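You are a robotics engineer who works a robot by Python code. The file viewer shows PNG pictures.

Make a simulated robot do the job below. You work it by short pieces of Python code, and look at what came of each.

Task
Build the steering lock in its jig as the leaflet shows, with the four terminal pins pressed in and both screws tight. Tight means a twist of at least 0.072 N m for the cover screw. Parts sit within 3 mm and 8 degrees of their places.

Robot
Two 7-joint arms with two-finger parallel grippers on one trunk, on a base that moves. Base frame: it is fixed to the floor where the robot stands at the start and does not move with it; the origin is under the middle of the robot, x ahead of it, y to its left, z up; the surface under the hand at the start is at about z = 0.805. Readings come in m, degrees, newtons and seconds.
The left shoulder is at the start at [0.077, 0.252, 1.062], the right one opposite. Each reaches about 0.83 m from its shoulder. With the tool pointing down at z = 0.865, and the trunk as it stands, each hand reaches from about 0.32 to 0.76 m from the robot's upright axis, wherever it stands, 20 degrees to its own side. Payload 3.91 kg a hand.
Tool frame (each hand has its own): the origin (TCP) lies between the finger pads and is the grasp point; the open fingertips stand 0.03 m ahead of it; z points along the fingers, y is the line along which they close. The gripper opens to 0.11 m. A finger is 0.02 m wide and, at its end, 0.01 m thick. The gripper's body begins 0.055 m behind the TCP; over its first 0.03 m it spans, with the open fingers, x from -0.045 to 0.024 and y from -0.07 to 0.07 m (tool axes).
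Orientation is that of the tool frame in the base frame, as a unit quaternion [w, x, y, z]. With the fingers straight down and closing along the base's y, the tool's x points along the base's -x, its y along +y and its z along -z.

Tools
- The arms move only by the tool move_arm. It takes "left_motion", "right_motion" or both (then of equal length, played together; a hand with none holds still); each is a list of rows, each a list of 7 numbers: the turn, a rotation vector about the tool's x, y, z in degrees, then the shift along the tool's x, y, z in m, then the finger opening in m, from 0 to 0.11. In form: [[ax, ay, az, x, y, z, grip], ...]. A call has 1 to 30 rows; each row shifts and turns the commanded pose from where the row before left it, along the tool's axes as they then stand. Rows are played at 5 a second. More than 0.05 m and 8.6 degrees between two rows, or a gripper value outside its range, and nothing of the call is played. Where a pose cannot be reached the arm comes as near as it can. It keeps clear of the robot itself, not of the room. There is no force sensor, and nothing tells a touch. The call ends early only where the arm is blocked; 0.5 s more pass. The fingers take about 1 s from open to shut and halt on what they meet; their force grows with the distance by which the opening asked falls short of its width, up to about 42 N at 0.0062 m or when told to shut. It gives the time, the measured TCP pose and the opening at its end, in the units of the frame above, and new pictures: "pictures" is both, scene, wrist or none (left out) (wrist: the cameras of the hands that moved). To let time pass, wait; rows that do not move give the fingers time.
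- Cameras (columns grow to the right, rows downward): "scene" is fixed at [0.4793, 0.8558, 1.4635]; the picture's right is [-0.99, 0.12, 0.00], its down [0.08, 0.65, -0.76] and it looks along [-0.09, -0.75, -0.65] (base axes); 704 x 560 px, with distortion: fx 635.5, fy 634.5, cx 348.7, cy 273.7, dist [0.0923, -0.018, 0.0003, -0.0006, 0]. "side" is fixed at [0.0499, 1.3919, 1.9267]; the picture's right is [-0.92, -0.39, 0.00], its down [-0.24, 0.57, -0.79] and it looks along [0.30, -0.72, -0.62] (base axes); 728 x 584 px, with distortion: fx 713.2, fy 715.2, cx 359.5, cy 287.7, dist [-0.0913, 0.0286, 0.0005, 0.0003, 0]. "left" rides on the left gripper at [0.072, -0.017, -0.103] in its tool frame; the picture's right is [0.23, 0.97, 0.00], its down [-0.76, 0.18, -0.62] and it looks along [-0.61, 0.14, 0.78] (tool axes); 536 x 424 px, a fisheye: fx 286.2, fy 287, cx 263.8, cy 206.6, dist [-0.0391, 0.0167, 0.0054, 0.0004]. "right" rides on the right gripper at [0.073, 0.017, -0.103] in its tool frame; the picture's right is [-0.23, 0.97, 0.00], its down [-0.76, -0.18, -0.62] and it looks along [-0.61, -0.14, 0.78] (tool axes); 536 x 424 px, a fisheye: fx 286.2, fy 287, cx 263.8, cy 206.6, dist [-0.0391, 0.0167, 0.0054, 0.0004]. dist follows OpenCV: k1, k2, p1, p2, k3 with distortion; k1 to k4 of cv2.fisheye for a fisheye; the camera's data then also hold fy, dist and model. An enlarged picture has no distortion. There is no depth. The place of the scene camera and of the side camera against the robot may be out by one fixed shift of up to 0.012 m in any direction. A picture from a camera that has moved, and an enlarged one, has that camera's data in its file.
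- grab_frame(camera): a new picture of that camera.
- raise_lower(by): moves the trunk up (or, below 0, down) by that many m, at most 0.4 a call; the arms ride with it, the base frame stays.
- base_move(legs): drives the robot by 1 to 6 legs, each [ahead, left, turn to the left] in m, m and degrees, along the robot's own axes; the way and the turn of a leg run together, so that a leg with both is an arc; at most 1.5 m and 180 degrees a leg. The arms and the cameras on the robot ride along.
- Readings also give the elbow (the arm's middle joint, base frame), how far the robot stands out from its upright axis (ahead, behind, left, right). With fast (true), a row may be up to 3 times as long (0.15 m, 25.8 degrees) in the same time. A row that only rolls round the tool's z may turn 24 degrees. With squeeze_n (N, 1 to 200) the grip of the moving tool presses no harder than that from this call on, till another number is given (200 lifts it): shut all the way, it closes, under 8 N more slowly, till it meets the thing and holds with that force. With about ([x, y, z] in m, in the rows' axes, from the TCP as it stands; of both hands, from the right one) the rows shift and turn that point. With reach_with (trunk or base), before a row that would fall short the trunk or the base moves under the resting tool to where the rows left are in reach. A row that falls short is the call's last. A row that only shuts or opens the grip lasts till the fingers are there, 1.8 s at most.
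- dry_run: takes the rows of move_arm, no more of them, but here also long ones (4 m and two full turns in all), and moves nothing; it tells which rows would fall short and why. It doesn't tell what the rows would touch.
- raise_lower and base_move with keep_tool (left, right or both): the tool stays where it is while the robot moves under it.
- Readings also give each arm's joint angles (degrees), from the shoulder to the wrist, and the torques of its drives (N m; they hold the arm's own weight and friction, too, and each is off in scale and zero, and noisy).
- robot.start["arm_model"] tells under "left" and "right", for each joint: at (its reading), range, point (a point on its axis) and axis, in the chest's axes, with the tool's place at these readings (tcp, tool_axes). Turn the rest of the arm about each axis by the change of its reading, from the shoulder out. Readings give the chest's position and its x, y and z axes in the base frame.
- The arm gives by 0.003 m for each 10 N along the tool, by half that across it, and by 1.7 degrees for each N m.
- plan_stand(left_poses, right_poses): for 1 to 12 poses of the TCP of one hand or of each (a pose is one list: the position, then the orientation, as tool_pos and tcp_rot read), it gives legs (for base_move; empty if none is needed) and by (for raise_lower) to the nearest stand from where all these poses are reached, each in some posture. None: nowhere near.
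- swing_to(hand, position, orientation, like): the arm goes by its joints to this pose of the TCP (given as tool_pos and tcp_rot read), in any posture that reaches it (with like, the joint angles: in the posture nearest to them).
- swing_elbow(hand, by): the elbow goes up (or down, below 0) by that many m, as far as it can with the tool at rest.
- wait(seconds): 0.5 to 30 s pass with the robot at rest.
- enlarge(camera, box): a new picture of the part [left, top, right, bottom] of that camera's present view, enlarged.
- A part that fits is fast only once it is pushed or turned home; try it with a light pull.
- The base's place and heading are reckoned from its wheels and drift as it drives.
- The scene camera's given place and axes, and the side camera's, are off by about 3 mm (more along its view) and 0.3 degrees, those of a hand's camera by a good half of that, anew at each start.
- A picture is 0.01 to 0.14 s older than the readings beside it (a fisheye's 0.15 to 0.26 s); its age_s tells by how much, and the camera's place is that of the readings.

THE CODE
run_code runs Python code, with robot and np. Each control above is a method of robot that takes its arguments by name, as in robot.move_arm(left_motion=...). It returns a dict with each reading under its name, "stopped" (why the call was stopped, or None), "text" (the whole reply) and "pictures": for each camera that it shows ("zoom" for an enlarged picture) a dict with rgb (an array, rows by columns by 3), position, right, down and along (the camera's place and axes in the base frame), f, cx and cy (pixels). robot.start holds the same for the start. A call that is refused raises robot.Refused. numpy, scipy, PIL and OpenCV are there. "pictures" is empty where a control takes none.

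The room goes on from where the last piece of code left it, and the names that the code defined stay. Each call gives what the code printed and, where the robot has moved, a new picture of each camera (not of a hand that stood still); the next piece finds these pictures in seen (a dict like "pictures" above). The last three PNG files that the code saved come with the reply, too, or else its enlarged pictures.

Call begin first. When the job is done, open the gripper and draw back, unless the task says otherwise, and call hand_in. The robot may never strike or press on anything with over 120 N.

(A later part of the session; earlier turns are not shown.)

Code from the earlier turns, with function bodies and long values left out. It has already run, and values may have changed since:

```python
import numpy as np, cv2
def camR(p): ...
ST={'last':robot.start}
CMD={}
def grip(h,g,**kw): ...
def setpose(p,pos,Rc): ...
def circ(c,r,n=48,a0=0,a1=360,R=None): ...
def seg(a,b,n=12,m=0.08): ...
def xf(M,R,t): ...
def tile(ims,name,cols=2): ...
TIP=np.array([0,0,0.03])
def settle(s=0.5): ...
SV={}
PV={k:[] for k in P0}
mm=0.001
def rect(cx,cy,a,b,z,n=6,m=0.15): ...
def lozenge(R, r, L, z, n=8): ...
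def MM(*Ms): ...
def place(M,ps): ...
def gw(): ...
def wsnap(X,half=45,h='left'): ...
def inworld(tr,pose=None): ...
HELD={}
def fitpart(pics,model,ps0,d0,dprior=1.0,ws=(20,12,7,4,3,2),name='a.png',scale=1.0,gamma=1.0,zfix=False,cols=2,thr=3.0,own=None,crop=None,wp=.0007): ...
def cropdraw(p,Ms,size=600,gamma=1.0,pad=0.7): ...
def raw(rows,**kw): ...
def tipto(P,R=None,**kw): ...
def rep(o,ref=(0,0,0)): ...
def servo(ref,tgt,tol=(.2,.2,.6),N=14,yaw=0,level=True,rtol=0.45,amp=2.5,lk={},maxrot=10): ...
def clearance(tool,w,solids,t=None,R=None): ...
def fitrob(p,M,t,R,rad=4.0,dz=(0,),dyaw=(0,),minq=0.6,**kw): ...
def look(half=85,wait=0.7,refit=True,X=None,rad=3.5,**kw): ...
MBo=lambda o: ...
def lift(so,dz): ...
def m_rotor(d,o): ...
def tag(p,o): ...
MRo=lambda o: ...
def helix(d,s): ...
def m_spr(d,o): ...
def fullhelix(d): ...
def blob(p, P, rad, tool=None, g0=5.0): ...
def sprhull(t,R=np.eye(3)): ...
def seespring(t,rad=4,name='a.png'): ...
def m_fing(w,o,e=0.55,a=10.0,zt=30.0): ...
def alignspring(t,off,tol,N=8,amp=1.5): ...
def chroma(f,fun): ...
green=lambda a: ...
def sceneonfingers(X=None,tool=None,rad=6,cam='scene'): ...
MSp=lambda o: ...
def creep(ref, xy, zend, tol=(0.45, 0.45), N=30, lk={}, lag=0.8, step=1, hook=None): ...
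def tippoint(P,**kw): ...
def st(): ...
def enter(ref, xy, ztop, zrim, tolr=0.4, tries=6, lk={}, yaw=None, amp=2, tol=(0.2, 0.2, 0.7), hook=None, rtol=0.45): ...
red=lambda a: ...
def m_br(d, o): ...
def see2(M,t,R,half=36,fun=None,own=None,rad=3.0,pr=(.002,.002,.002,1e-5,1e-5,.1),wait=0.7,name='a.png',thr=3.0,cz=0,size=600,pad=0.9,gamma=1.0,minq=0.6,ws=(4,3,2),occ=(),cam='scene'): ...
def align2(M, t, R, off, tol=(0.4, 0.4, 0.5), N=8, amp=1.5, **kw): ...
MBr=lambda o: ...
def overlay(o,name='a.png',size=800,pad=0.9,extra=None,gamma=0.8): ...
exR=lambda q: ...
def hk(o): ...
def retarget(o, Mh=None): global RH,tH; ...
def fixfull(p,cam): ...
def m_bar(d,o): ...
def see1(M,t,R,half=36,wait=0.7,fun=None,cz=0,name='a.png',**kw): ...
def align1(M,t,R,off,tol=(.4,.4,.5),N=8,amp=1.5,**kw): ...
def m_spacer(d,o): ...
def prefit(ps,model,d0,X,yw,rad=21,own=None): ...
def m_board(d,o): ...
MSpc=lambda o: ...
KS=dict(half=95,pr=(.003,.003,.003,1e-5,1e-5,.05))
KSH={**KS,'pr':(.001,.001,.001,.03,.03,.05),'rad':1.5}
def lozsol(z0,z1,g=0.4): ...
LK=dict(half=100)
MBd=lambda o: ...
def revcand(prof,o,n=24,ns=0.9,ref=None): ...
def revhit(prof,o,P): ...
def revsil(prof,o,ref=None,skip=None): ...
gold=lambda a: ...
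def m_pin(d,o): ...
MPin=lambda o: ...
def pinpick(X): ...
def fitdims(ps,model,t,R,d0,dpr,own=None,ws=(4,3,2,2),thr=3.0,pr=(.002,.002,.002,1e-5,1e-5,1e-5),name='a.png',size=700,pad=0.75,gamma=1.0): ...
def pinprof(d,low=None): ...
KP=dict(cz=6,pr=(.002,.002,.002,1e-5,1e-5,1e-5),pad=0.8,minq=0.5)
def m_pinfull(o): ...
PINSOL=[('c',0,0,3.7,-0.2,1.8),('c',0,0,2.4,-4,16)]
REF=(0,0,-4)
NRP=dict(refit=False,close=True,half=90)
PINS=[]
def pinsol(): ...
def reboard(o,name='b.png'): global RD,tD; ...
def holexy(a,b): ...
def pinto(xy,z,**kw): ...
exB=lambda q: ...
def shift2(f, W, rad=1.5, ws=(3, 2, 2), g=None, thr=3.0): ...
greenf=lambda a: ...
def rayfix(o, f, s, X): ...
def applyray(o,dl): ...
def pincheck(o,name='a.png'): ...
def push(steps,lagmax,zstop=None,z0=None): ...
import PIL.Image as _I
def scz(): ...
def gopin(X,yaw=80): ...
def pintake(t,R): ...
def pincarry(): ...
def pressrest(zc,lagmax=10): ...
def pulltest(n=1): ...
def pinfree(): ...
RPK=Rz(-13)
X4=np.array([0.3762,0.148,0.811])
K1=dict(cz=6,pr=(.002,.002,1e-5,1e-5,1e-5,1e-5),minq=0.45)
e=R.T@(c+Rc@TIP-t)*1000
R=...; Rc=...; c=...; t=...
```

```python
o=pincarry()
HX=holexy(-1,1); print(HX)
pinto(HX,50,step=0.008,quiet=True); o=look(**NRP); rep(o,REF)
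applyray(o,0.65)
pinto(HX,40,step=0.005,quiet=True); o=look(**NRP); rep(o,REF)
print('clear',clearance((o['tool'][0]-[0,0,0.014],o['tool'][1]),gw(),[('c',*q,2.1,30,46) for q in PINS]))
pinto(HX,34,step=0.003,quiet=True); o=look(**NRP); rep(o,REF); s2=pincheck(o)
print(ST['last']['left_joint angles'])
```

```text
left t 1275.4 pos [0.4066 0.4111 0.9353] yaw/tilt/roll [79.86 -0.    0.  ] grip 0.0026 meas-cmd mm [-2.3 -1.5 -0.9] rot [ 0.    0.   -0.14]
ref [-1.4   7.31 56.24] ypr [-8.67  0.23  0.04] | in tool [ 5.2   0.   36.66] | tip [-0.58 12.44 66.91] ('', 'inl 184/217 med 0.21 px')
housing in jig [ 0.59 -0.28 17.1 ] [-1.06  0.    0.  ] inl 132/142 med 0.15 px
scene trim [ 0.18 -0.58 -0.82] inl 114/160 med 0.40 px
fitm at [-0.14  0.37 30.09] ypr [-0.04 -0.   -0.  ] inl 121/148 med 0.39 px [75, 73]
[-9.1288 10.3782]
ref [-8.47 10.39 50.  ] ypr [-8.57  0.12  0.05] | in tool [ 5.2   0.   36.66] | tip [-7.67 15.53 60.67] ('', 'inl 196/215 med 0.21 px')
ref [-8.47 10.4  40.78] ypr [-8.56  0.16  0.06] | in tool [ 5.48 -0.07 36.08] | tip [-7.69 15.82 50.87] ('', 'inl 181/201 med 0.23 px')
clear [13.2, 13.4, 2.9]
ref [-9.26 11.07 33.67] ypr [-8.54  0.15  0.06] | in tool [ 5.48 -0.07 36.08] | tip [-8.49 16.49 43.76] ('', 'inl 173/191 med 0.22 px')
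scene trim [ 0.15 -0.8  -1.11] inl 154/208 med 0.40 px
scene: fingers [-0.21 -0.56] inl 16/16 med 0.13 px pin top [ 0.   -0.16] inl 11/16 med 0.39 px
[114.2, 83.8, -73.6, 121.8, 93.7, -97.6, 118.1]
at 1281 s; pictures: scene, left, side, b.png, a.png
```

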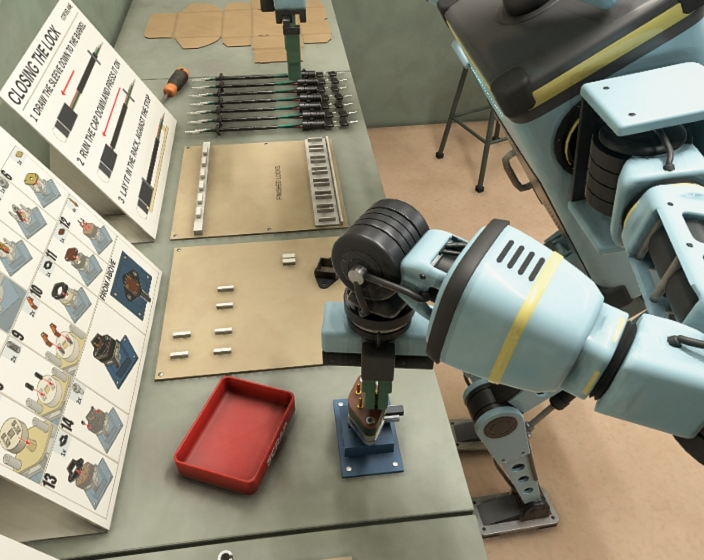

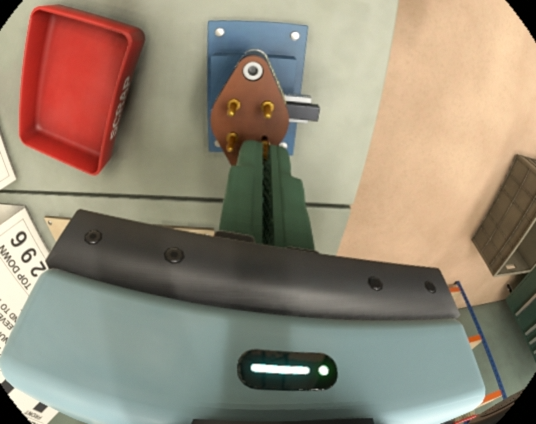

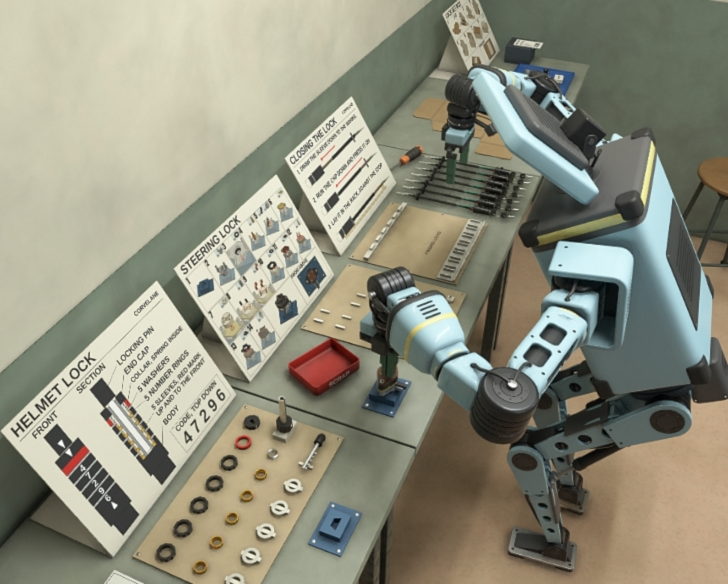

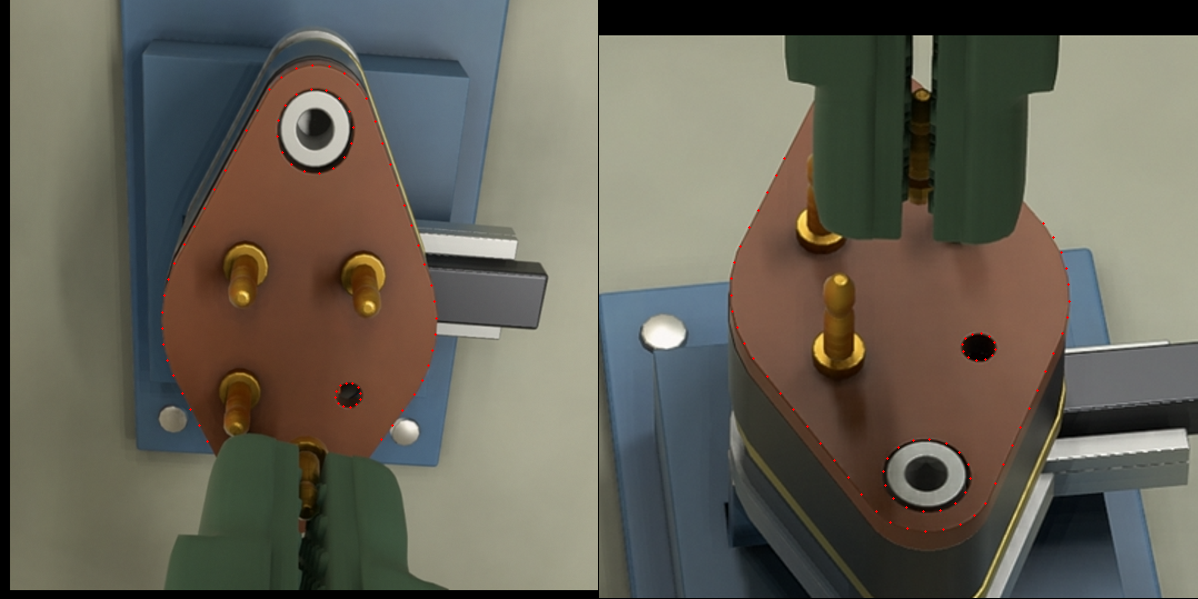

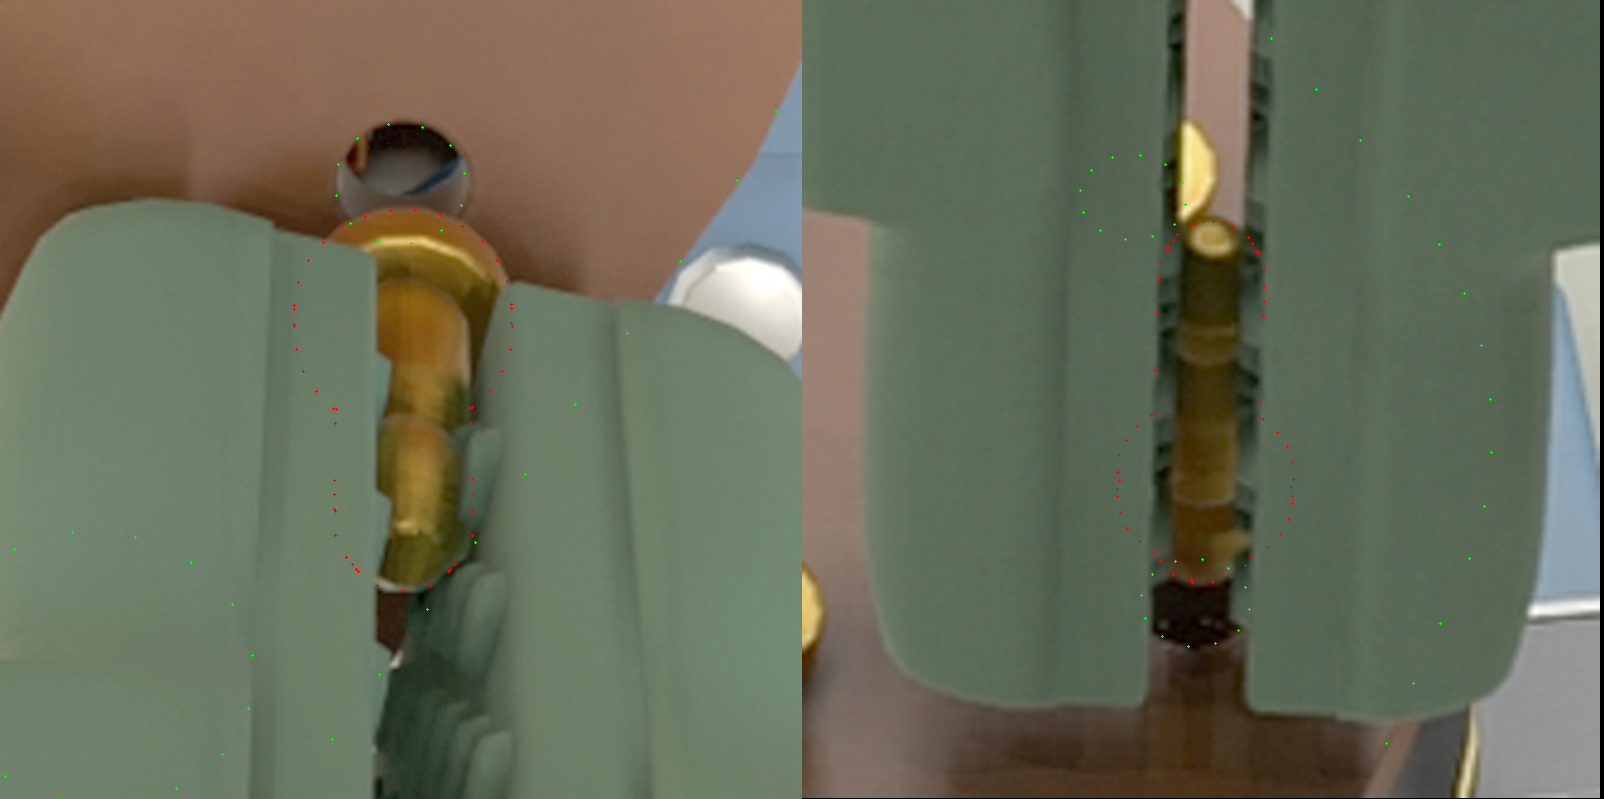

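```python
applyray(o,0.15)
o,ok=servo(REF,np.r_[HX,31.6],tol=(.15,.15,.6),yaw=None,lk=NRP,amp=1.3,N=30,rtol=0.5); print(ok)
if ok:
    o,zc=push([1]*8,2.0)
s2=pincheck(o)
```

```text
0 err [-0.07  0.56  2.23] rot [ 0.08  0.13 -0.  ] ('', 'inl 174/192 med 0.26 px')
1 err [-0.01  0.47 -1.07] rot [ 0.08  0.14 -0.  ] ('', 'inl 168/185 med 0.24 px')
2 err [-0.08 -0.54 -0.1 ] rot [ 0.08  0.13 -0.  ] ('', 'inl 156/179 med 0.25 px')
3 err [-0.1  -0.51 -0.11] rot [ 0.07  0.13 -0.  ] ('', 'inl 161/180 med 0.24 px')
4 err [0.03 0.12 0.96] rot [ 0.07  0.13 -0.  ] ('', 'inl 166/185 med 0.23 px')
5 err [ 0.01  0.11 -0.04] rot [ 0.08  0.13 -0.  ] ('', 'inl 165/182 med 0.24 px')
True
ref [-9.04 11.53 30.56] err [0.09 1.15] lag 0.01 ypr [-8.55  0.15  0.06] [ 9.53  1.8   7.87 -0.87  0.08 -0.02 -0.14] 168/186 
ref [-9.  11.4 29.6] err [0.13 1.03] lag 0.05 ypr [-8.57  0.17  0.07] [ 9.29  2.36  7.67 -0.98  0.09 -0.01 -0.17] 166/182 
ref [-9.11 11.27 28.35] err [0.02 0.9 ] lag -0.20 ypr [-8.53  0.11  0.02] [ 9.37  2.75  8.01 -1.02 -0.04 -0.08 -0.12] 162/182 
ref [-9.15 11.24 27.33] err [-0.02  0.86] lag -0.22 ypr [-8.52  0.1   0.04] [ 9.53  2.35  7.81 -1.1   0.03 -0.06 -0.15] 158/178 
ref [-9.15 11.21 26.28] err [-0.02  0.83] lag -0.27 ypr [-8.53  0.11  0.05] [ 9.31  2.4   7.77 -0.97  0.09 -0.02 -0.17] 156/177 
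ref [-9.24 10.81 26.39] err [-0.11  0.43] lag 0.84 ypr [-8.52  0.04  0.09] [ 7.59  2.51  6.05 -0.85  0.15 -0.26 -0.13] 154/176 
ref [-9.24 10.79 26.37] err [-0.11  0.41] lag 1.82 ypr [-8.52  0.03  0.08] [ 7.37  1.8   5.72 -0.97  0.11 -0.01 -0.12] 154/176 
ref [-9.29 10.74 26.38] err [-0.16  0.36] lag 2.83 ypr [-8.54 -0.04  0.14] [ 6.18  2.17  4.81 -0.73  0.28 -0.19 -0.17] 151/176 
scene trim [ 0.28 -0.5  -0.58] inl 129/201 med 0.61 px
scene: fingers [-0.02 -0.53] inl 16/16 med 0.18 px pin top [ 0.25 -0.01] inl 15/16 med 0.37 px
at 1297 s; pictures: scene, left, side, a.png
```

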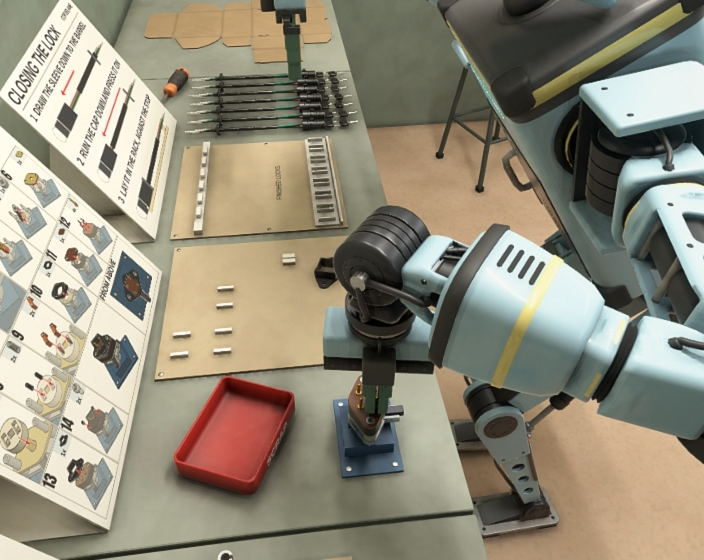

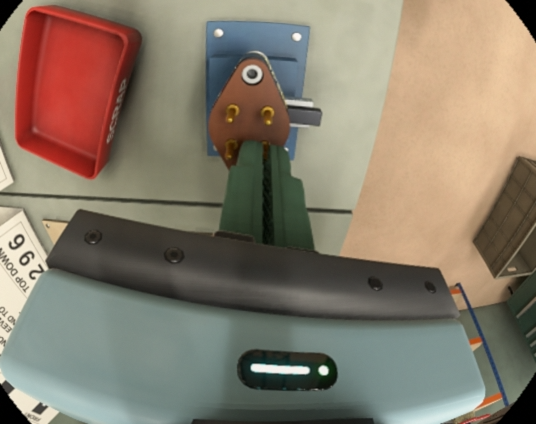

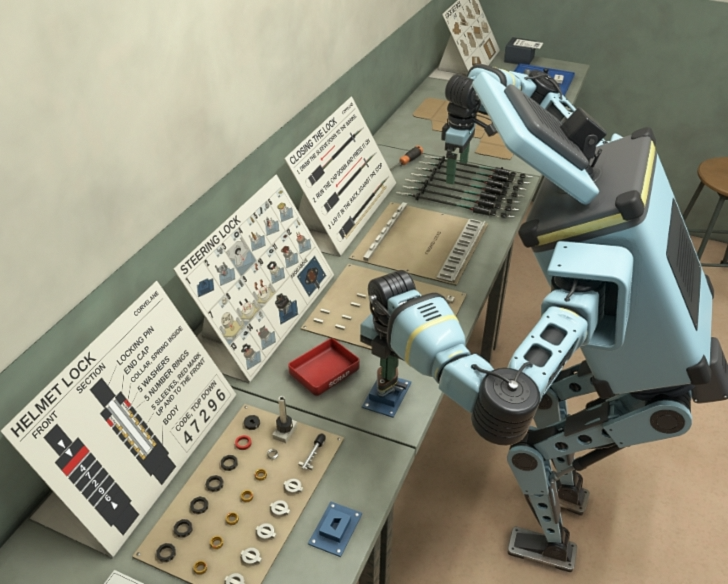

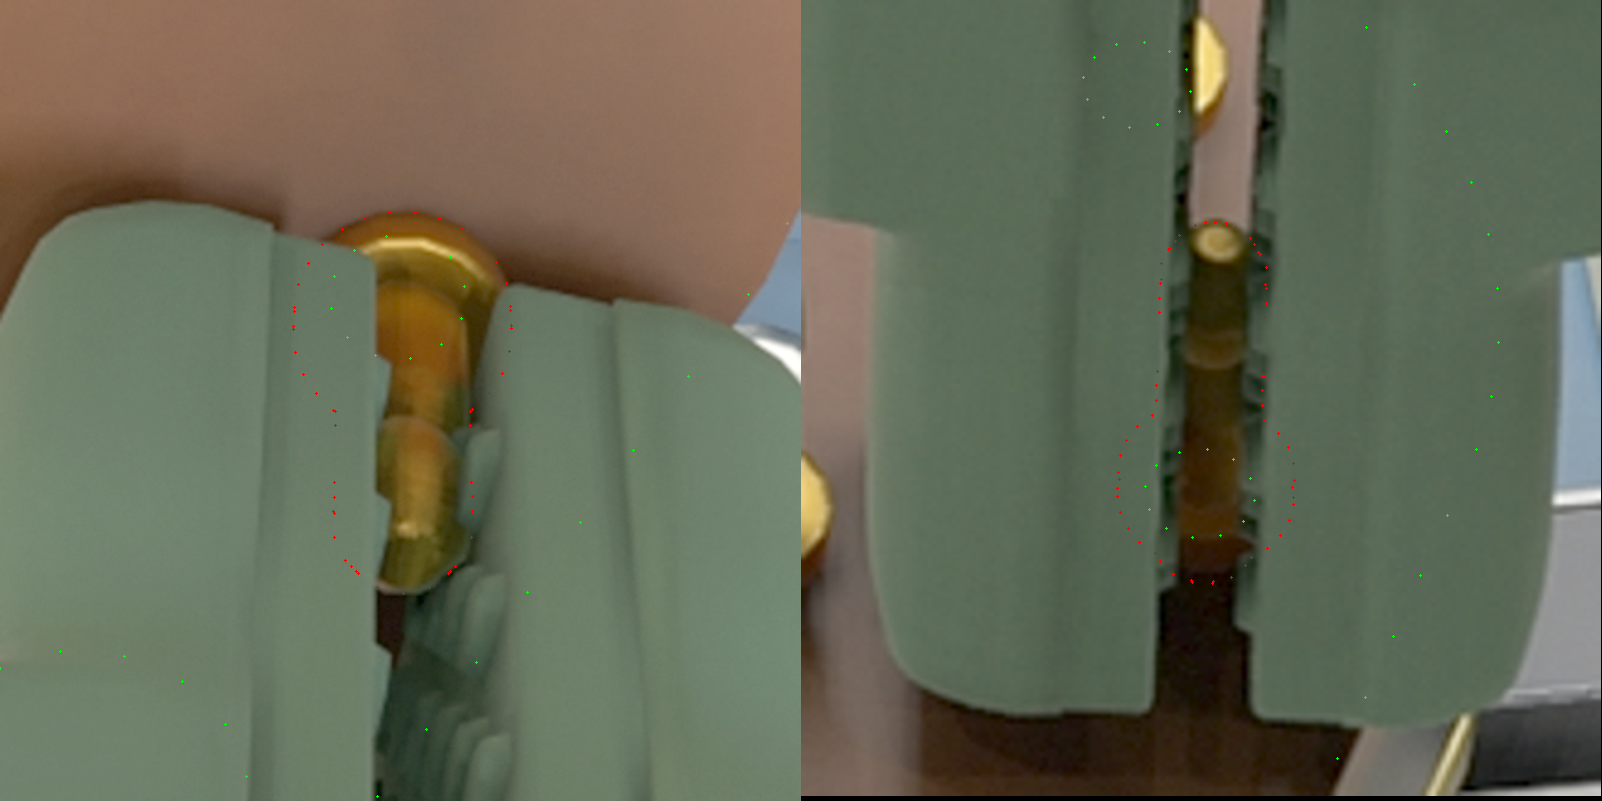

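```python
o,zc=pressrest(zc)
o=pulltest(1)
```

```text
ref [-9.27 10.71 26.37] err [-0.14  0.33] lag 4.82 ypr [-8.52  0.    0.12] [ 5.87  1.24  4.28 -0.86  0.07  0.16 -0.15] 153/177 
ref [-9.27 10.66 26.36] err [-0.15  0.28] lag 6.81 ypr [-8.53 -0.06  0.14] [ 4.41  1.45  3.04 -0.67  0.09  0.31 -0.14] 156/177 
ref [-9.29 10.6  26.37] err [-0.16  0.22] lag 8.82 ypr [-8.52 -0.14  0.16] [ 2.99  1.04  1.57 -0.65  0.05  0.38 -0.14] 151/177 
ref [-9.31 10.52 26.3 ] err [-0.18  0.14] lag 10.75 ypr [-8.52 -0.23  0.16] [ 1.7   0.65  0.39 -0.72  0.04  0.48 -0.14] 151/177 
unloaded: ref [-9.3  10.5  26.63] err [-0.18  0.12] lag 0.08
pull [-9.32 10.5  26.59] [-9.32 10.59 27.22] ('', 'inl 148/177 med 0.32 px')
at 1306 s; pictures: scene, side, a.png
```

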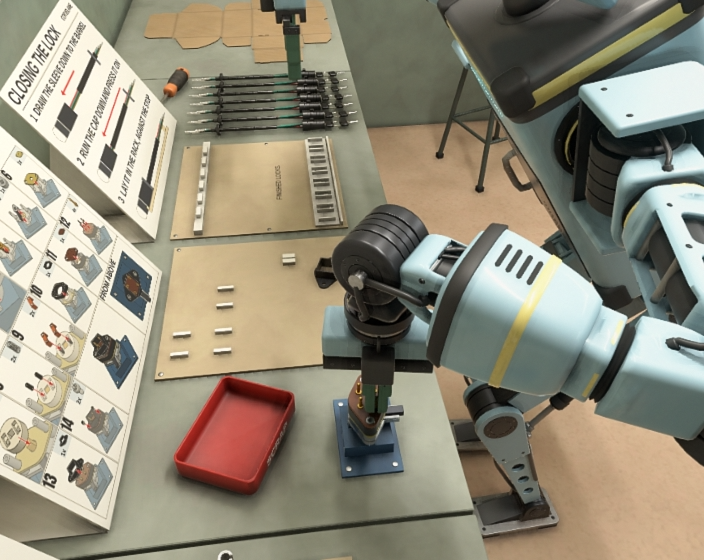

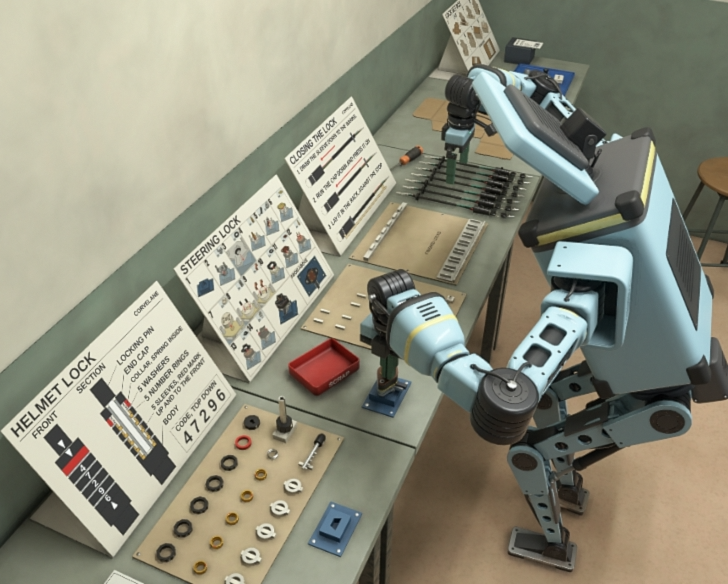

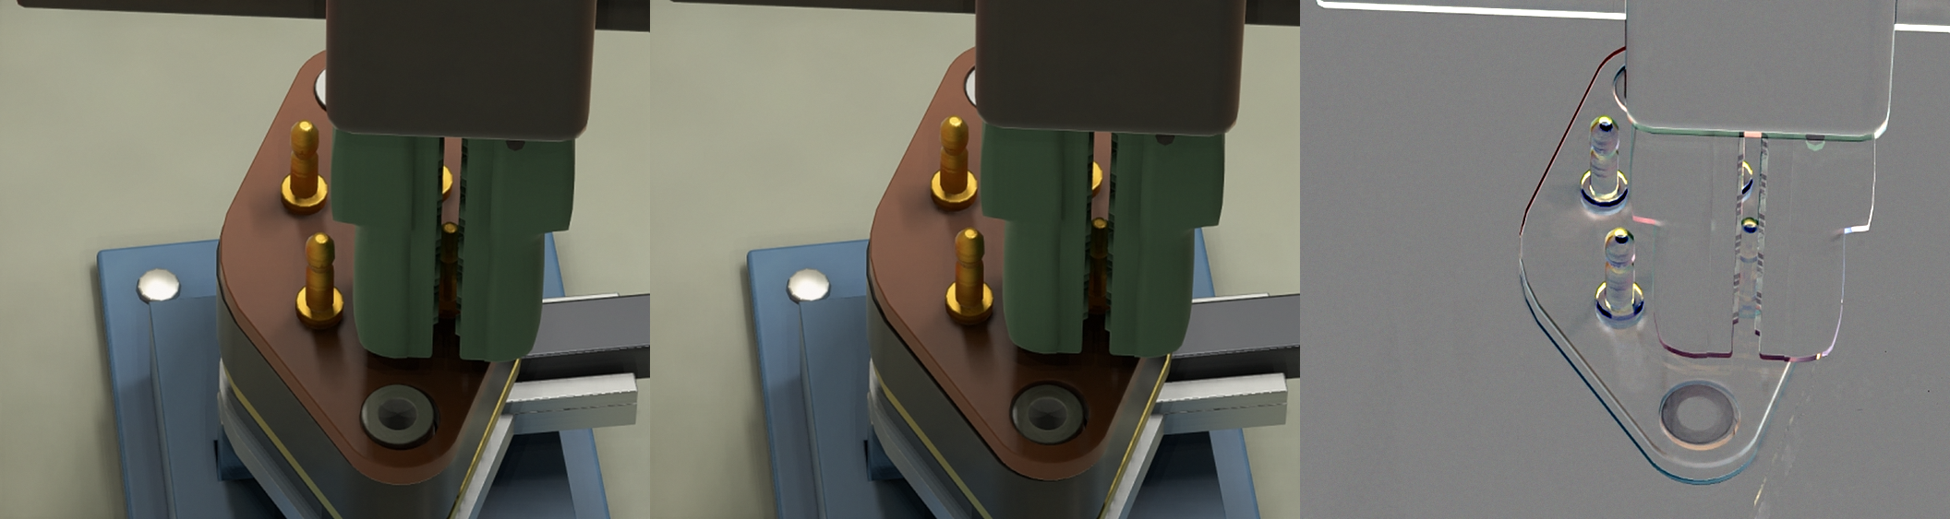

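```python
raw([(0,0,-1)]); o=look(**NRP); rep(o,REF)
pinfree()
```

```text
ref [-9.2  10.4  26.58] ypr [-8.55  0.22  0.04] | in tool [ 5.55 -0.08 35.95] | tip [-8.42 15.89 36.54] ('', 'inl 152/176 med 0.25 px')
left t 1307.5 pos [0.3999 0.4146 0.905 ] yaw/tilt/roll [80.02 -0.    0.  ] grip 0.0067 meas-cmd mm [ 0.1 -0.9 -1. ] rot [0.   0.   0.02]
opening 0.0067
left t 1310.6 pos [0.4007 0.4142 0.9316] yaw/tilt/roll [80.02 -0.    0.  ] grip 0.0499 meas-cmd mm [ 0.9 -1.3 -2.4] rot [0.   0.   0.02]
tip [-8.06 15.62 63.96] ('', 'inl 216/272 med 0.29 px')
housing in jig [ 0.56 -0.12 17.1 ] [-1.08  0.    0.  ] inl 167/177 med 0.17 px
scene trim [ 0.15  0.02 -0.17] inl 154/200 med 0.27 px
fitm at [ 0.16  0.06 30.11] ypr [ 0.16 -0.    0.  ] inl 144/183 med 0.29 px [96, 87]
scene trim [ 0.17  0.12 -0.02] inl 226/286 med 0.25 px
fitm at [ 9.2  -9.85 30.36] ypr [-0.   -0.16  0.48] inl 90/108 med 0.49 px [47, 61]
fitm at [-8.89 -9.4  30.72] ypr [-0.   -0.03  4.97] inl 77/108 med 0.56 px [47, 61]
fitm at [ 9.2  10.66 30.97] ypr [-0.   -0.01  2.08] inl 90/110 med 0.38 px [51, 59]
fitm at [-8.86 10.18 30.49] ypr [ 0.   -0.28 -0.67] inl 83/110 med 0.36 px [51, 59]
at 1311 s; pictures: scene, left, side, b.png, a.png
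```

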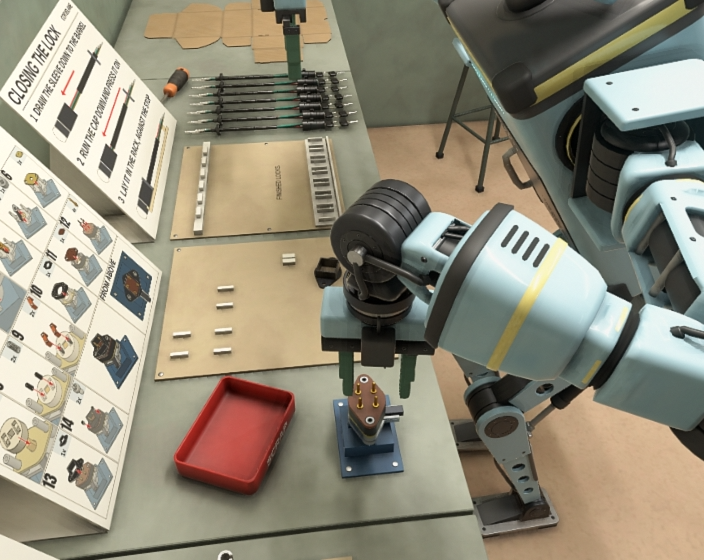

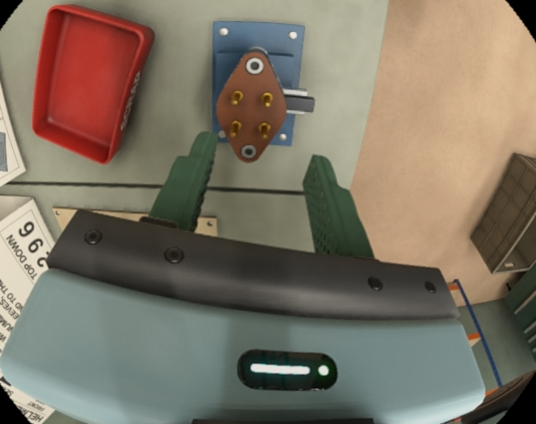

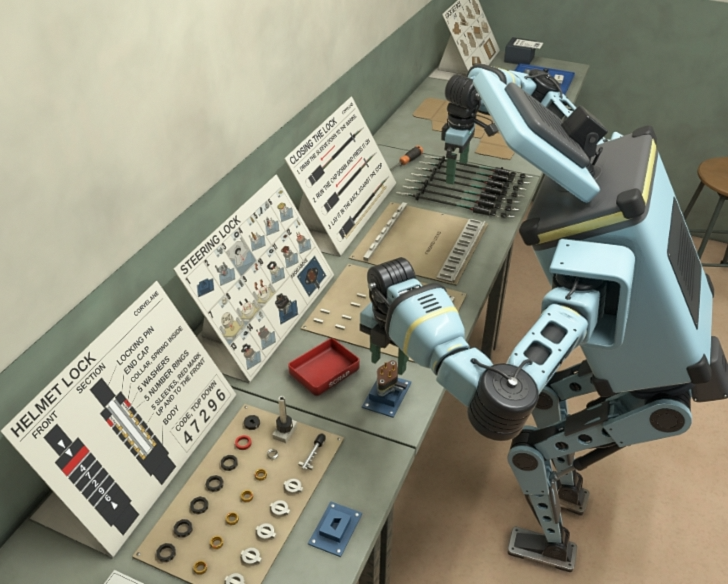

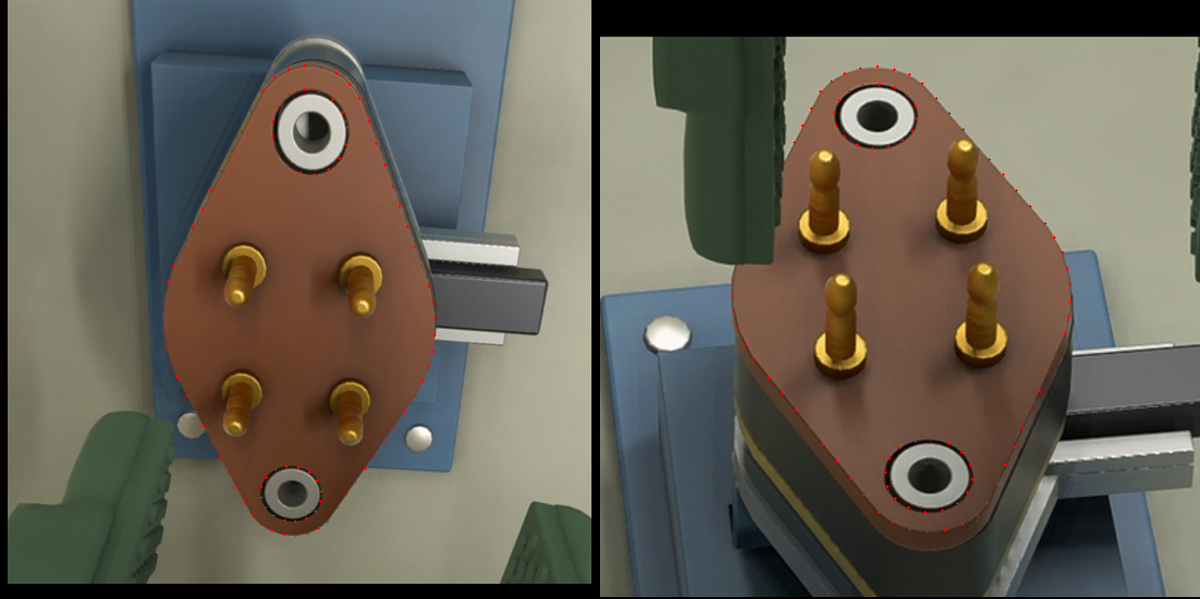

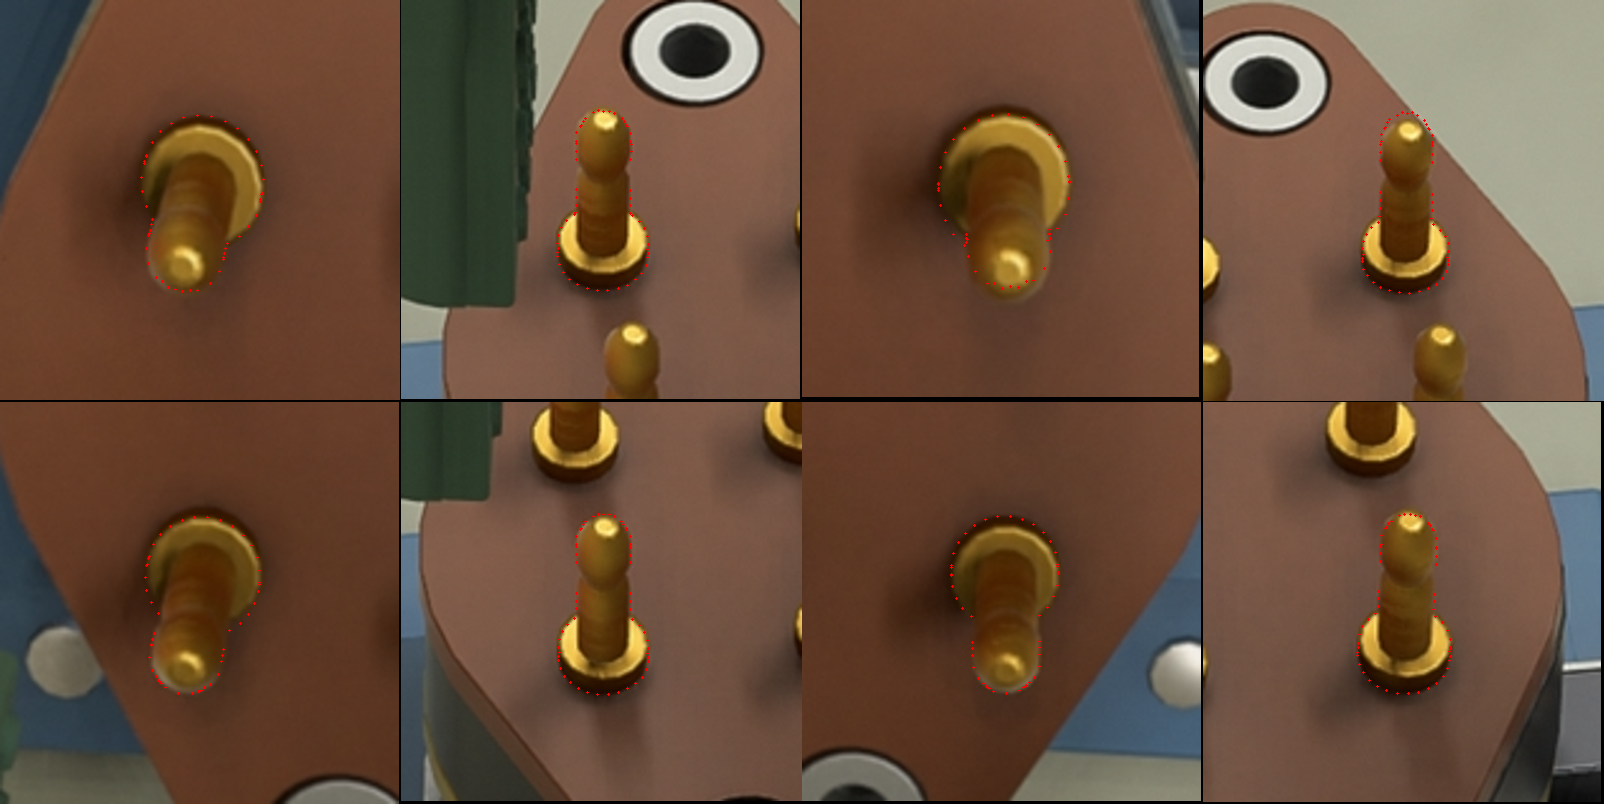

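```python
def zoomraw(cam,box):
    r=robot.enlarge(camera=cam,box=box); return _I.fromarray(r['pictures']['zoom']['rgb'])
a=zoomraw('scene',[35,385,155,505]); b=zoomraw('scene',[70,245,170,385]); c_=zoomraw('scene',[305,248,352,295])
tile([a,b,c_],'a.png',3)
tile([_I.fromarray(p['rgb']) for p in PV['cover']]+[_I.fromarray(p['rgb']) for p in PV['screw1']],'b.png',2)
print(len(PV['cover']),len(PV['screw1']),len(PV['screw2']))
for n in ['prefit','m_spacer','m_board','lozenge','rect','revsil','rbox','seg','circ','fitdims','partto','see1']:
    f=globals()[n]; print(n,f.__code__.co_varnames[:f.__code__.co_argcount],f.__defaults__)
print(KS,KSH,LK)
```

```text
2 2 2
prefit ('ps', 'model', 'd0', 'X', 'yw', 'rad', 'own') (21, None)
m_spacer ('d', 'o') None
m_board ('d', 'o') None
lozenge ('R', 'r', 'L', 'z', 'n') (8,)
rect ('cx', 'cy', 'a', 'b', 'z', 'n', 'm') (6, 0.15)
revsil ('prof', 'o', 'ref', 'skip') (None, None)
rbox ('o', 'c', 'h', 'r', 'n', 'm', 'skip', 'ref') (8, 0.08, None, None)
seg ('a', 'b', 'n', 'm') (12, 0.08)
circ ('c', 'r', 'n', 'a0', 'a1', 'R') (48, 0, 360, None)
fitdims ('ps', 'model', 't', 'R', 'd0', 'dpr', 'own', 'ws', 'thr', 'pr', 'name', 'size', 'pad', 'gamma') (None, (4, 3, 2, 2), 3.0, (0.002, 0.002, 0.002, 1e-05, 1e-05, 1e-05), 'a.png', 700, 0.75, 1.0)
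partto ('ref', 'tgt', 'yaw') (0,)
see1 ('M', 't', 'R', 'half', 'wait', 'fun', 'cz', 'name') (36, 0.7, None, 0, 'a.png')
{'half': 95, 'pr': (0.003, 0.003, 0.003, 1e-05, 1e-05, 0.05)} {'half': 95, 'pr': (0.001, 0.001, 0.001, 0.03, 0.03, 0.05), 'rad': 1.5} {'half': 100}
at 1311 s; pictures: b.png
```

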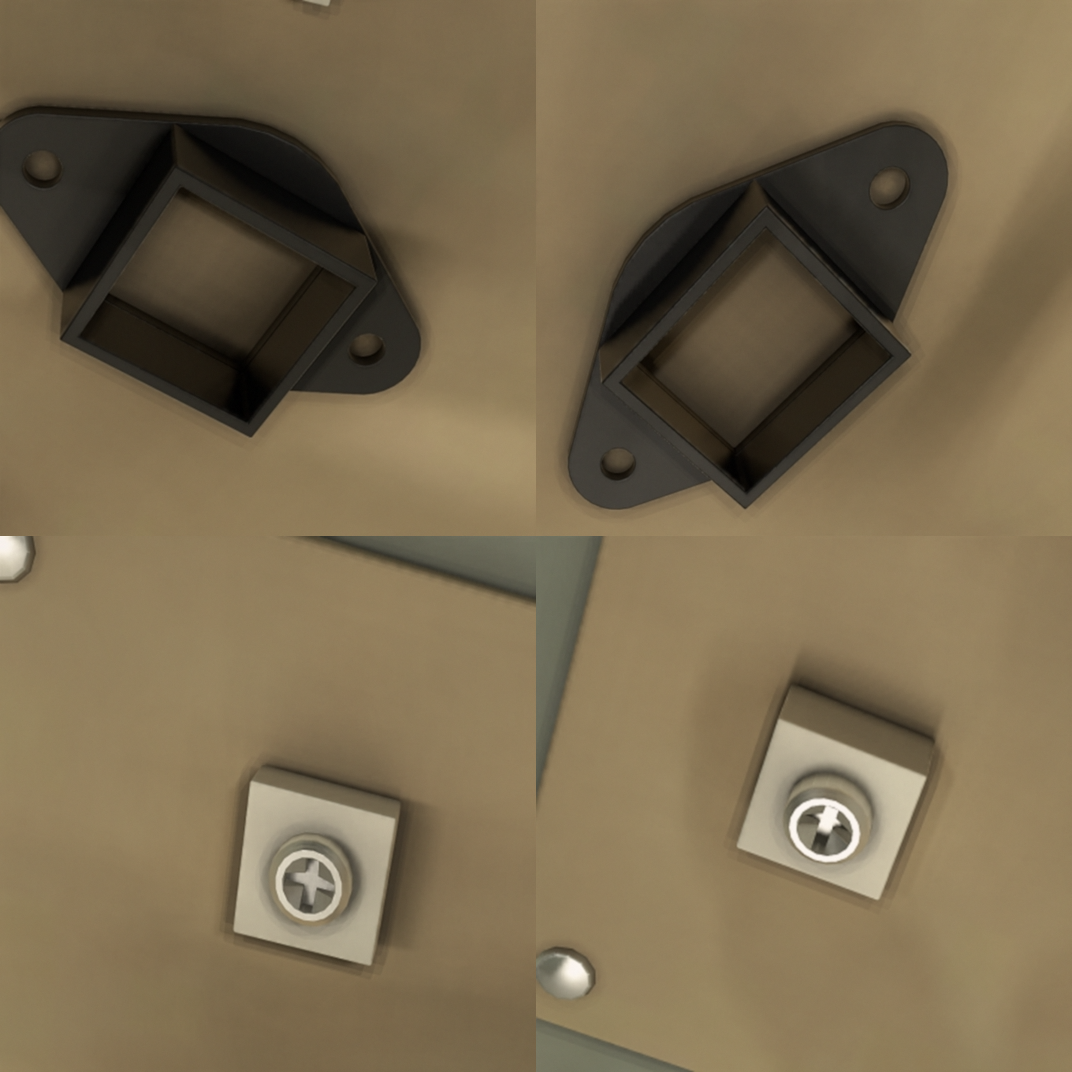

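```python
tile([a,b],'c.png',2)
def m_cover(d,o):
    R_,r_,rh,ax,ay,bx,by,H,T,ox=d
    M=[lozenge(R_,r_,29,0),circ([0,29,0],rh,16),circ([0,-29,0],rh,16),rect(ox,0,ax,ay,H,8),rect(ox,0,bx,by,H,8)]
    return MM(*M)
dC0=np.array([21.85,8.4,2.7,14.5,16.6,13.0,15.1,13,3,0])
def COWN(d): return [('b',(-d[3]+.4,-d[4]+.4,-1),(d[3]-.4,d[4]-.4,d[7]-.4))]
Xc=np.array([(0.4161+0.4344)/2,(0.0708+0.126)/2,0.8075])
ps=PV['cover']+[SV['C']['scene']]
print([ (p['cam'],p['rgb'].shape) for p in ps])
ims=[cropdraw(p,[place(m_cover(dC0,None),np.r_[Xc,-18.3])],600,0.6,0.6) for p in ps]; tile(ims,'a.png',3)
```

```text
[('left', (536, 536, 3)), ('left', (536, 536, 3)), ('scene', (563, 704, 3))]
at 1311 s; pictures: c.png, a.png
```

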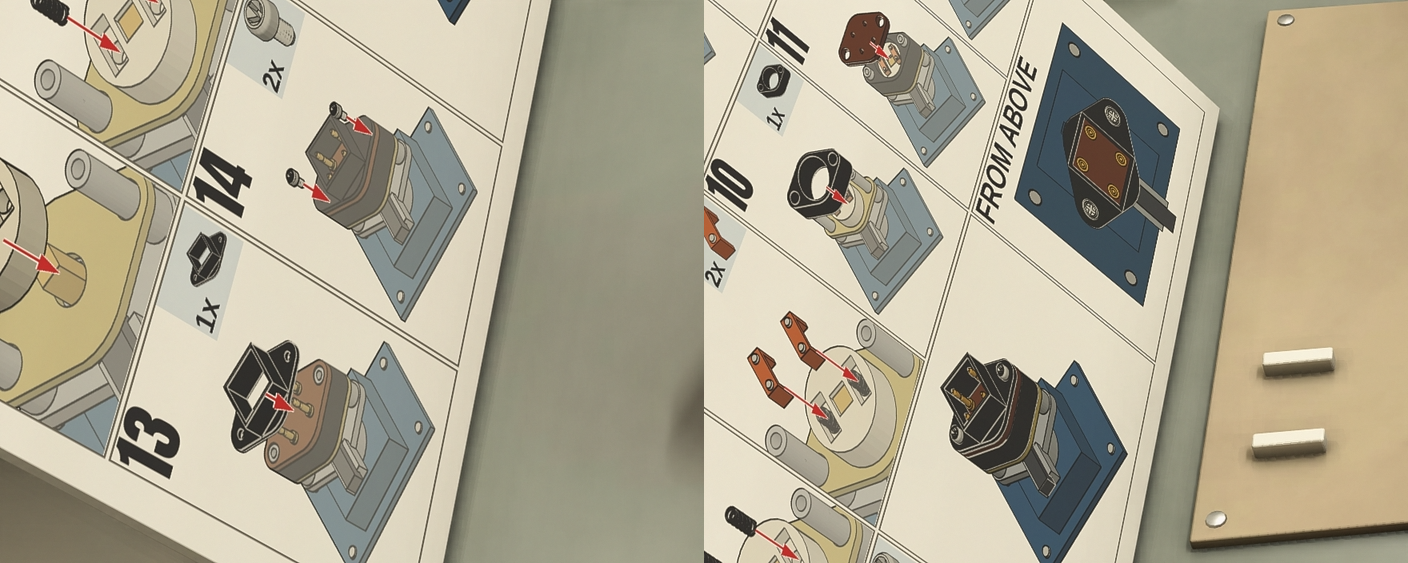

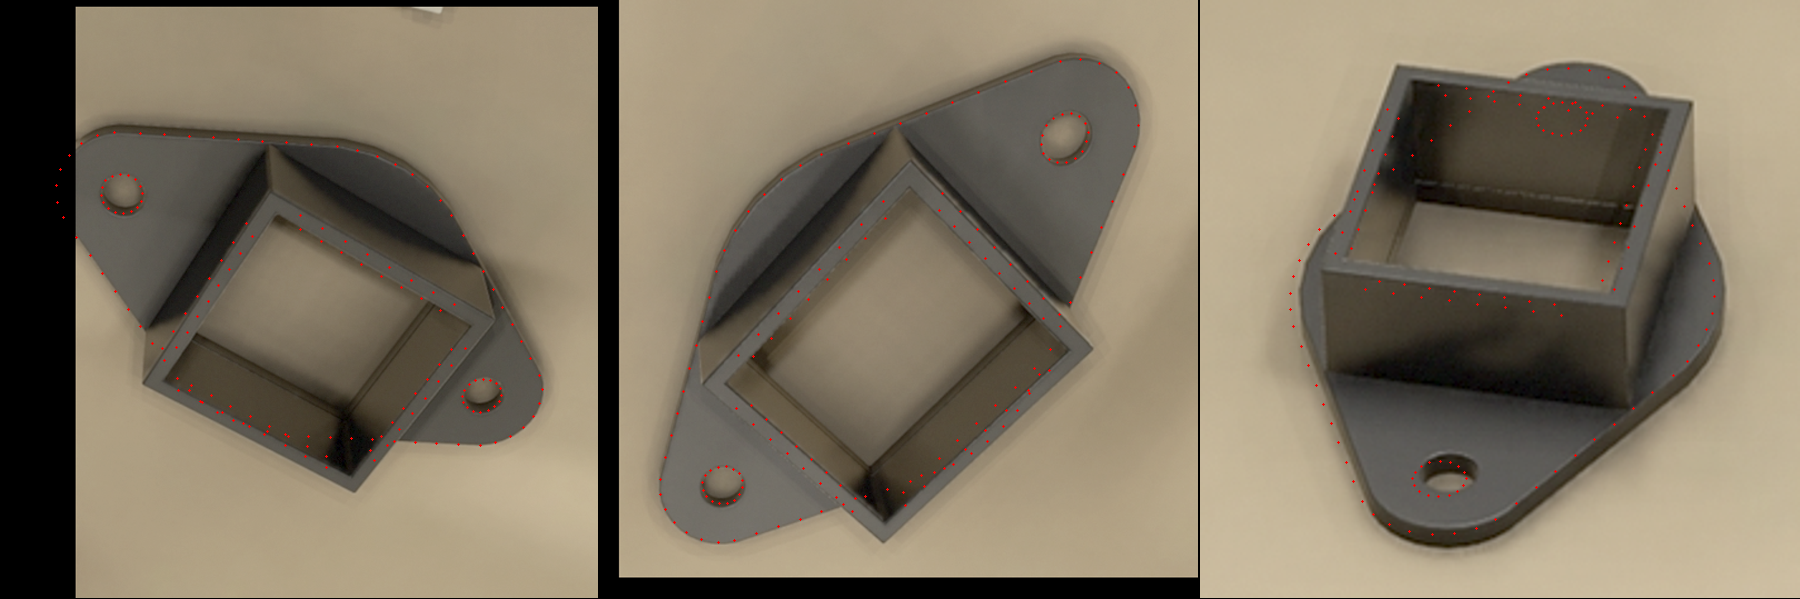

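```python
lift=lambda a:16*np.sqrt(a.mean(-1))
def m_cover(d,o):
    R_,r_,rh,ax,ay,bx,by,H,T,ox=d
    M=[lozenge(R_,r_,29,0),circ([0,29,0],rh,16),circ([0,-29,0],rh,16),rect(ox,0,ax,ay,H,8),rect(ox,0,bx,by,H,8)]
    for sx in(-1,1):
        for sy in(-1,1):
            if (sx*o[0]>ax)!=(sy*o[1]>ay): M.append(seg((ox+sx*ax,sy*ay,2),(ox+sx*ax,sy*ay,H-1),4))
    Lb=lozenge(R_,r_,29,-T); P=Lb[:,:3]*1000; tn=Lb[:,3:]; n=np.c_[tn[:,1],-tn[:,0]]; n*=np.sign((n*P[:,:2]).sum(1))[:,None]
    v=o[:2]-np.array([0,0]); keep=(n@v)/np.linalg.norm(v)>0.45
    M.append(Lb[keep])
    return MM(*M)
dC0=np.array([21.85,8.4,2.7,15.3,17.4,13.5,15.6,15,3,0])
COWN=lambda d:[('b',(-d[3]+.3,-d[4]+.3,-1),(d[3]-.3,d[4]-.3,d[7]-.6))]
ps=[dict(p) for p in PV['cover']+[SV['C']['scene']]]
ps[2]=setpose(ps[2],ps[2]['position']+np.array([0.001,0,0]),camR(ps[2]))
psl=[chroma(p,lift) for p in ps]
pC,dC,pp=fitpart(psl,m_cover,np.r_[Xc,-18.3],dC0,dprior=1.0,ws=(8,6,4,3,2,2),gamma=0.6,own=COWN(dC0),crop=650,cols=3)
```

```text
inl 376/513 med 0.40 px pose [425.16  98.64 807.97] -18.21 dims [21.91  8.4   2.86 15.57 17.6  13.61 16.08 15.22  2.65 -0.41]
 cam shifts [[-0.19, -0.06, 0.74, -0.05], [0.21, 0.03, -0.71, 0.08], [-0.15, 0.24, -0.25, -0.05]]
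at 1311 s; pictures: a.png
```

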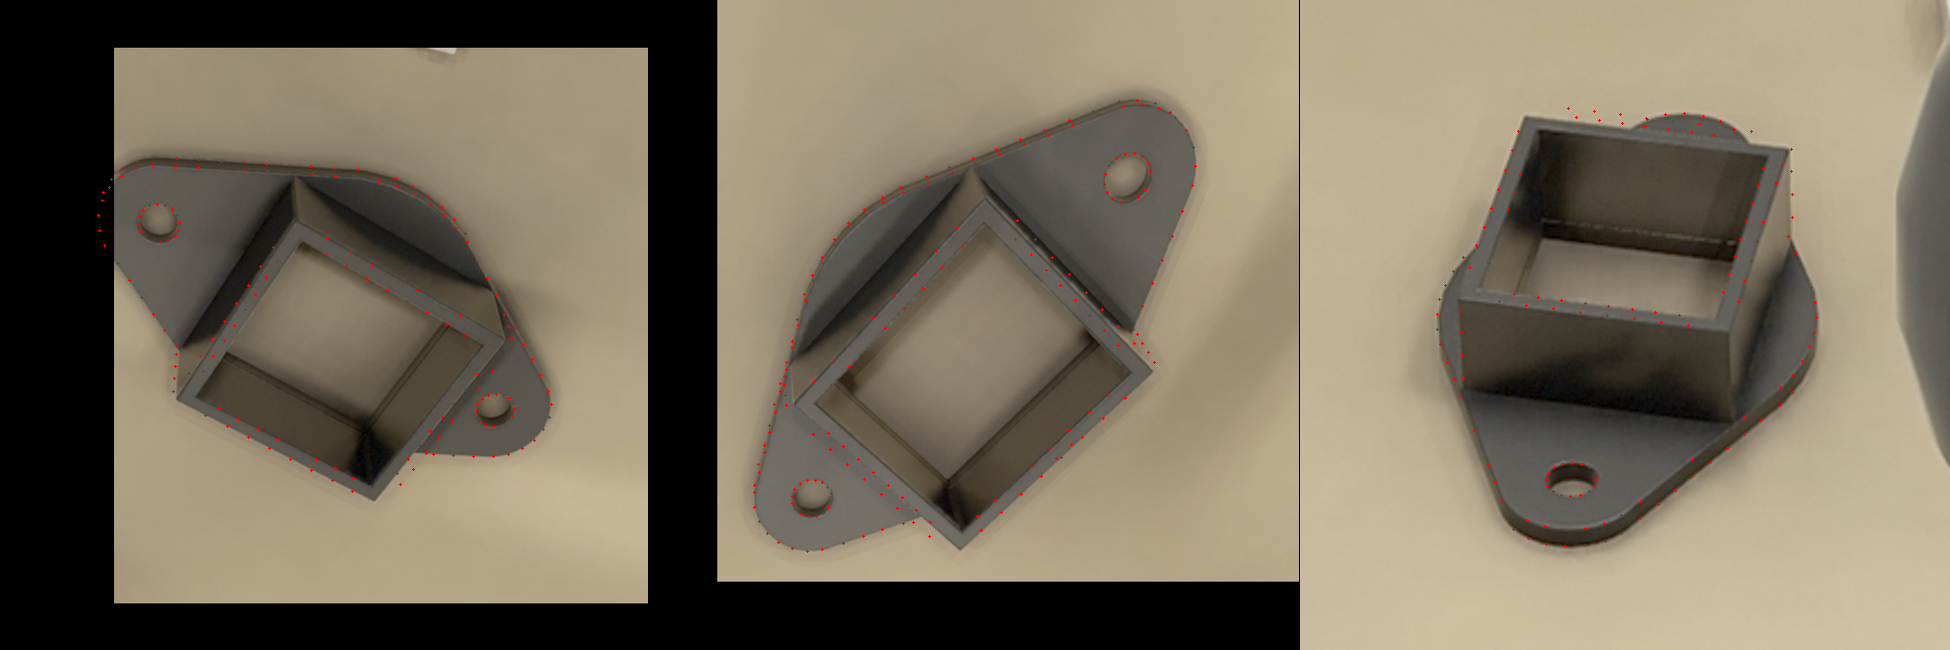

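```python
dC0=np.array([21.85,8.4,2.7,15.2,16.2,13.6,14.6,15.2,2.6,0])
pC,dC,pp=fitpart(psl,m_cover,pC,dC0,dprior=[.3,.3,.3,1,1,1,1,1,.5,.01],ws=(6,5,4,3,2,2),gamma=0.6,own=COWN(dC0),crop=650,cols=3)
```

```text
inl 437/518 med 0.30 px pose [425.05  98.64 808.25] -18.2 dims [21.88  8.37  2.87 15.63 16.74 13.68 14.8  14.14  2.65  0.  ]
 cam shifts [[-0.11, 0.09, 0.65, -0.11], [0.13, -0.07, -0.6, 0.05], [-0.18, -0.17, -0.34, 0.09]]
at 1311 s; pictures: a.png
```

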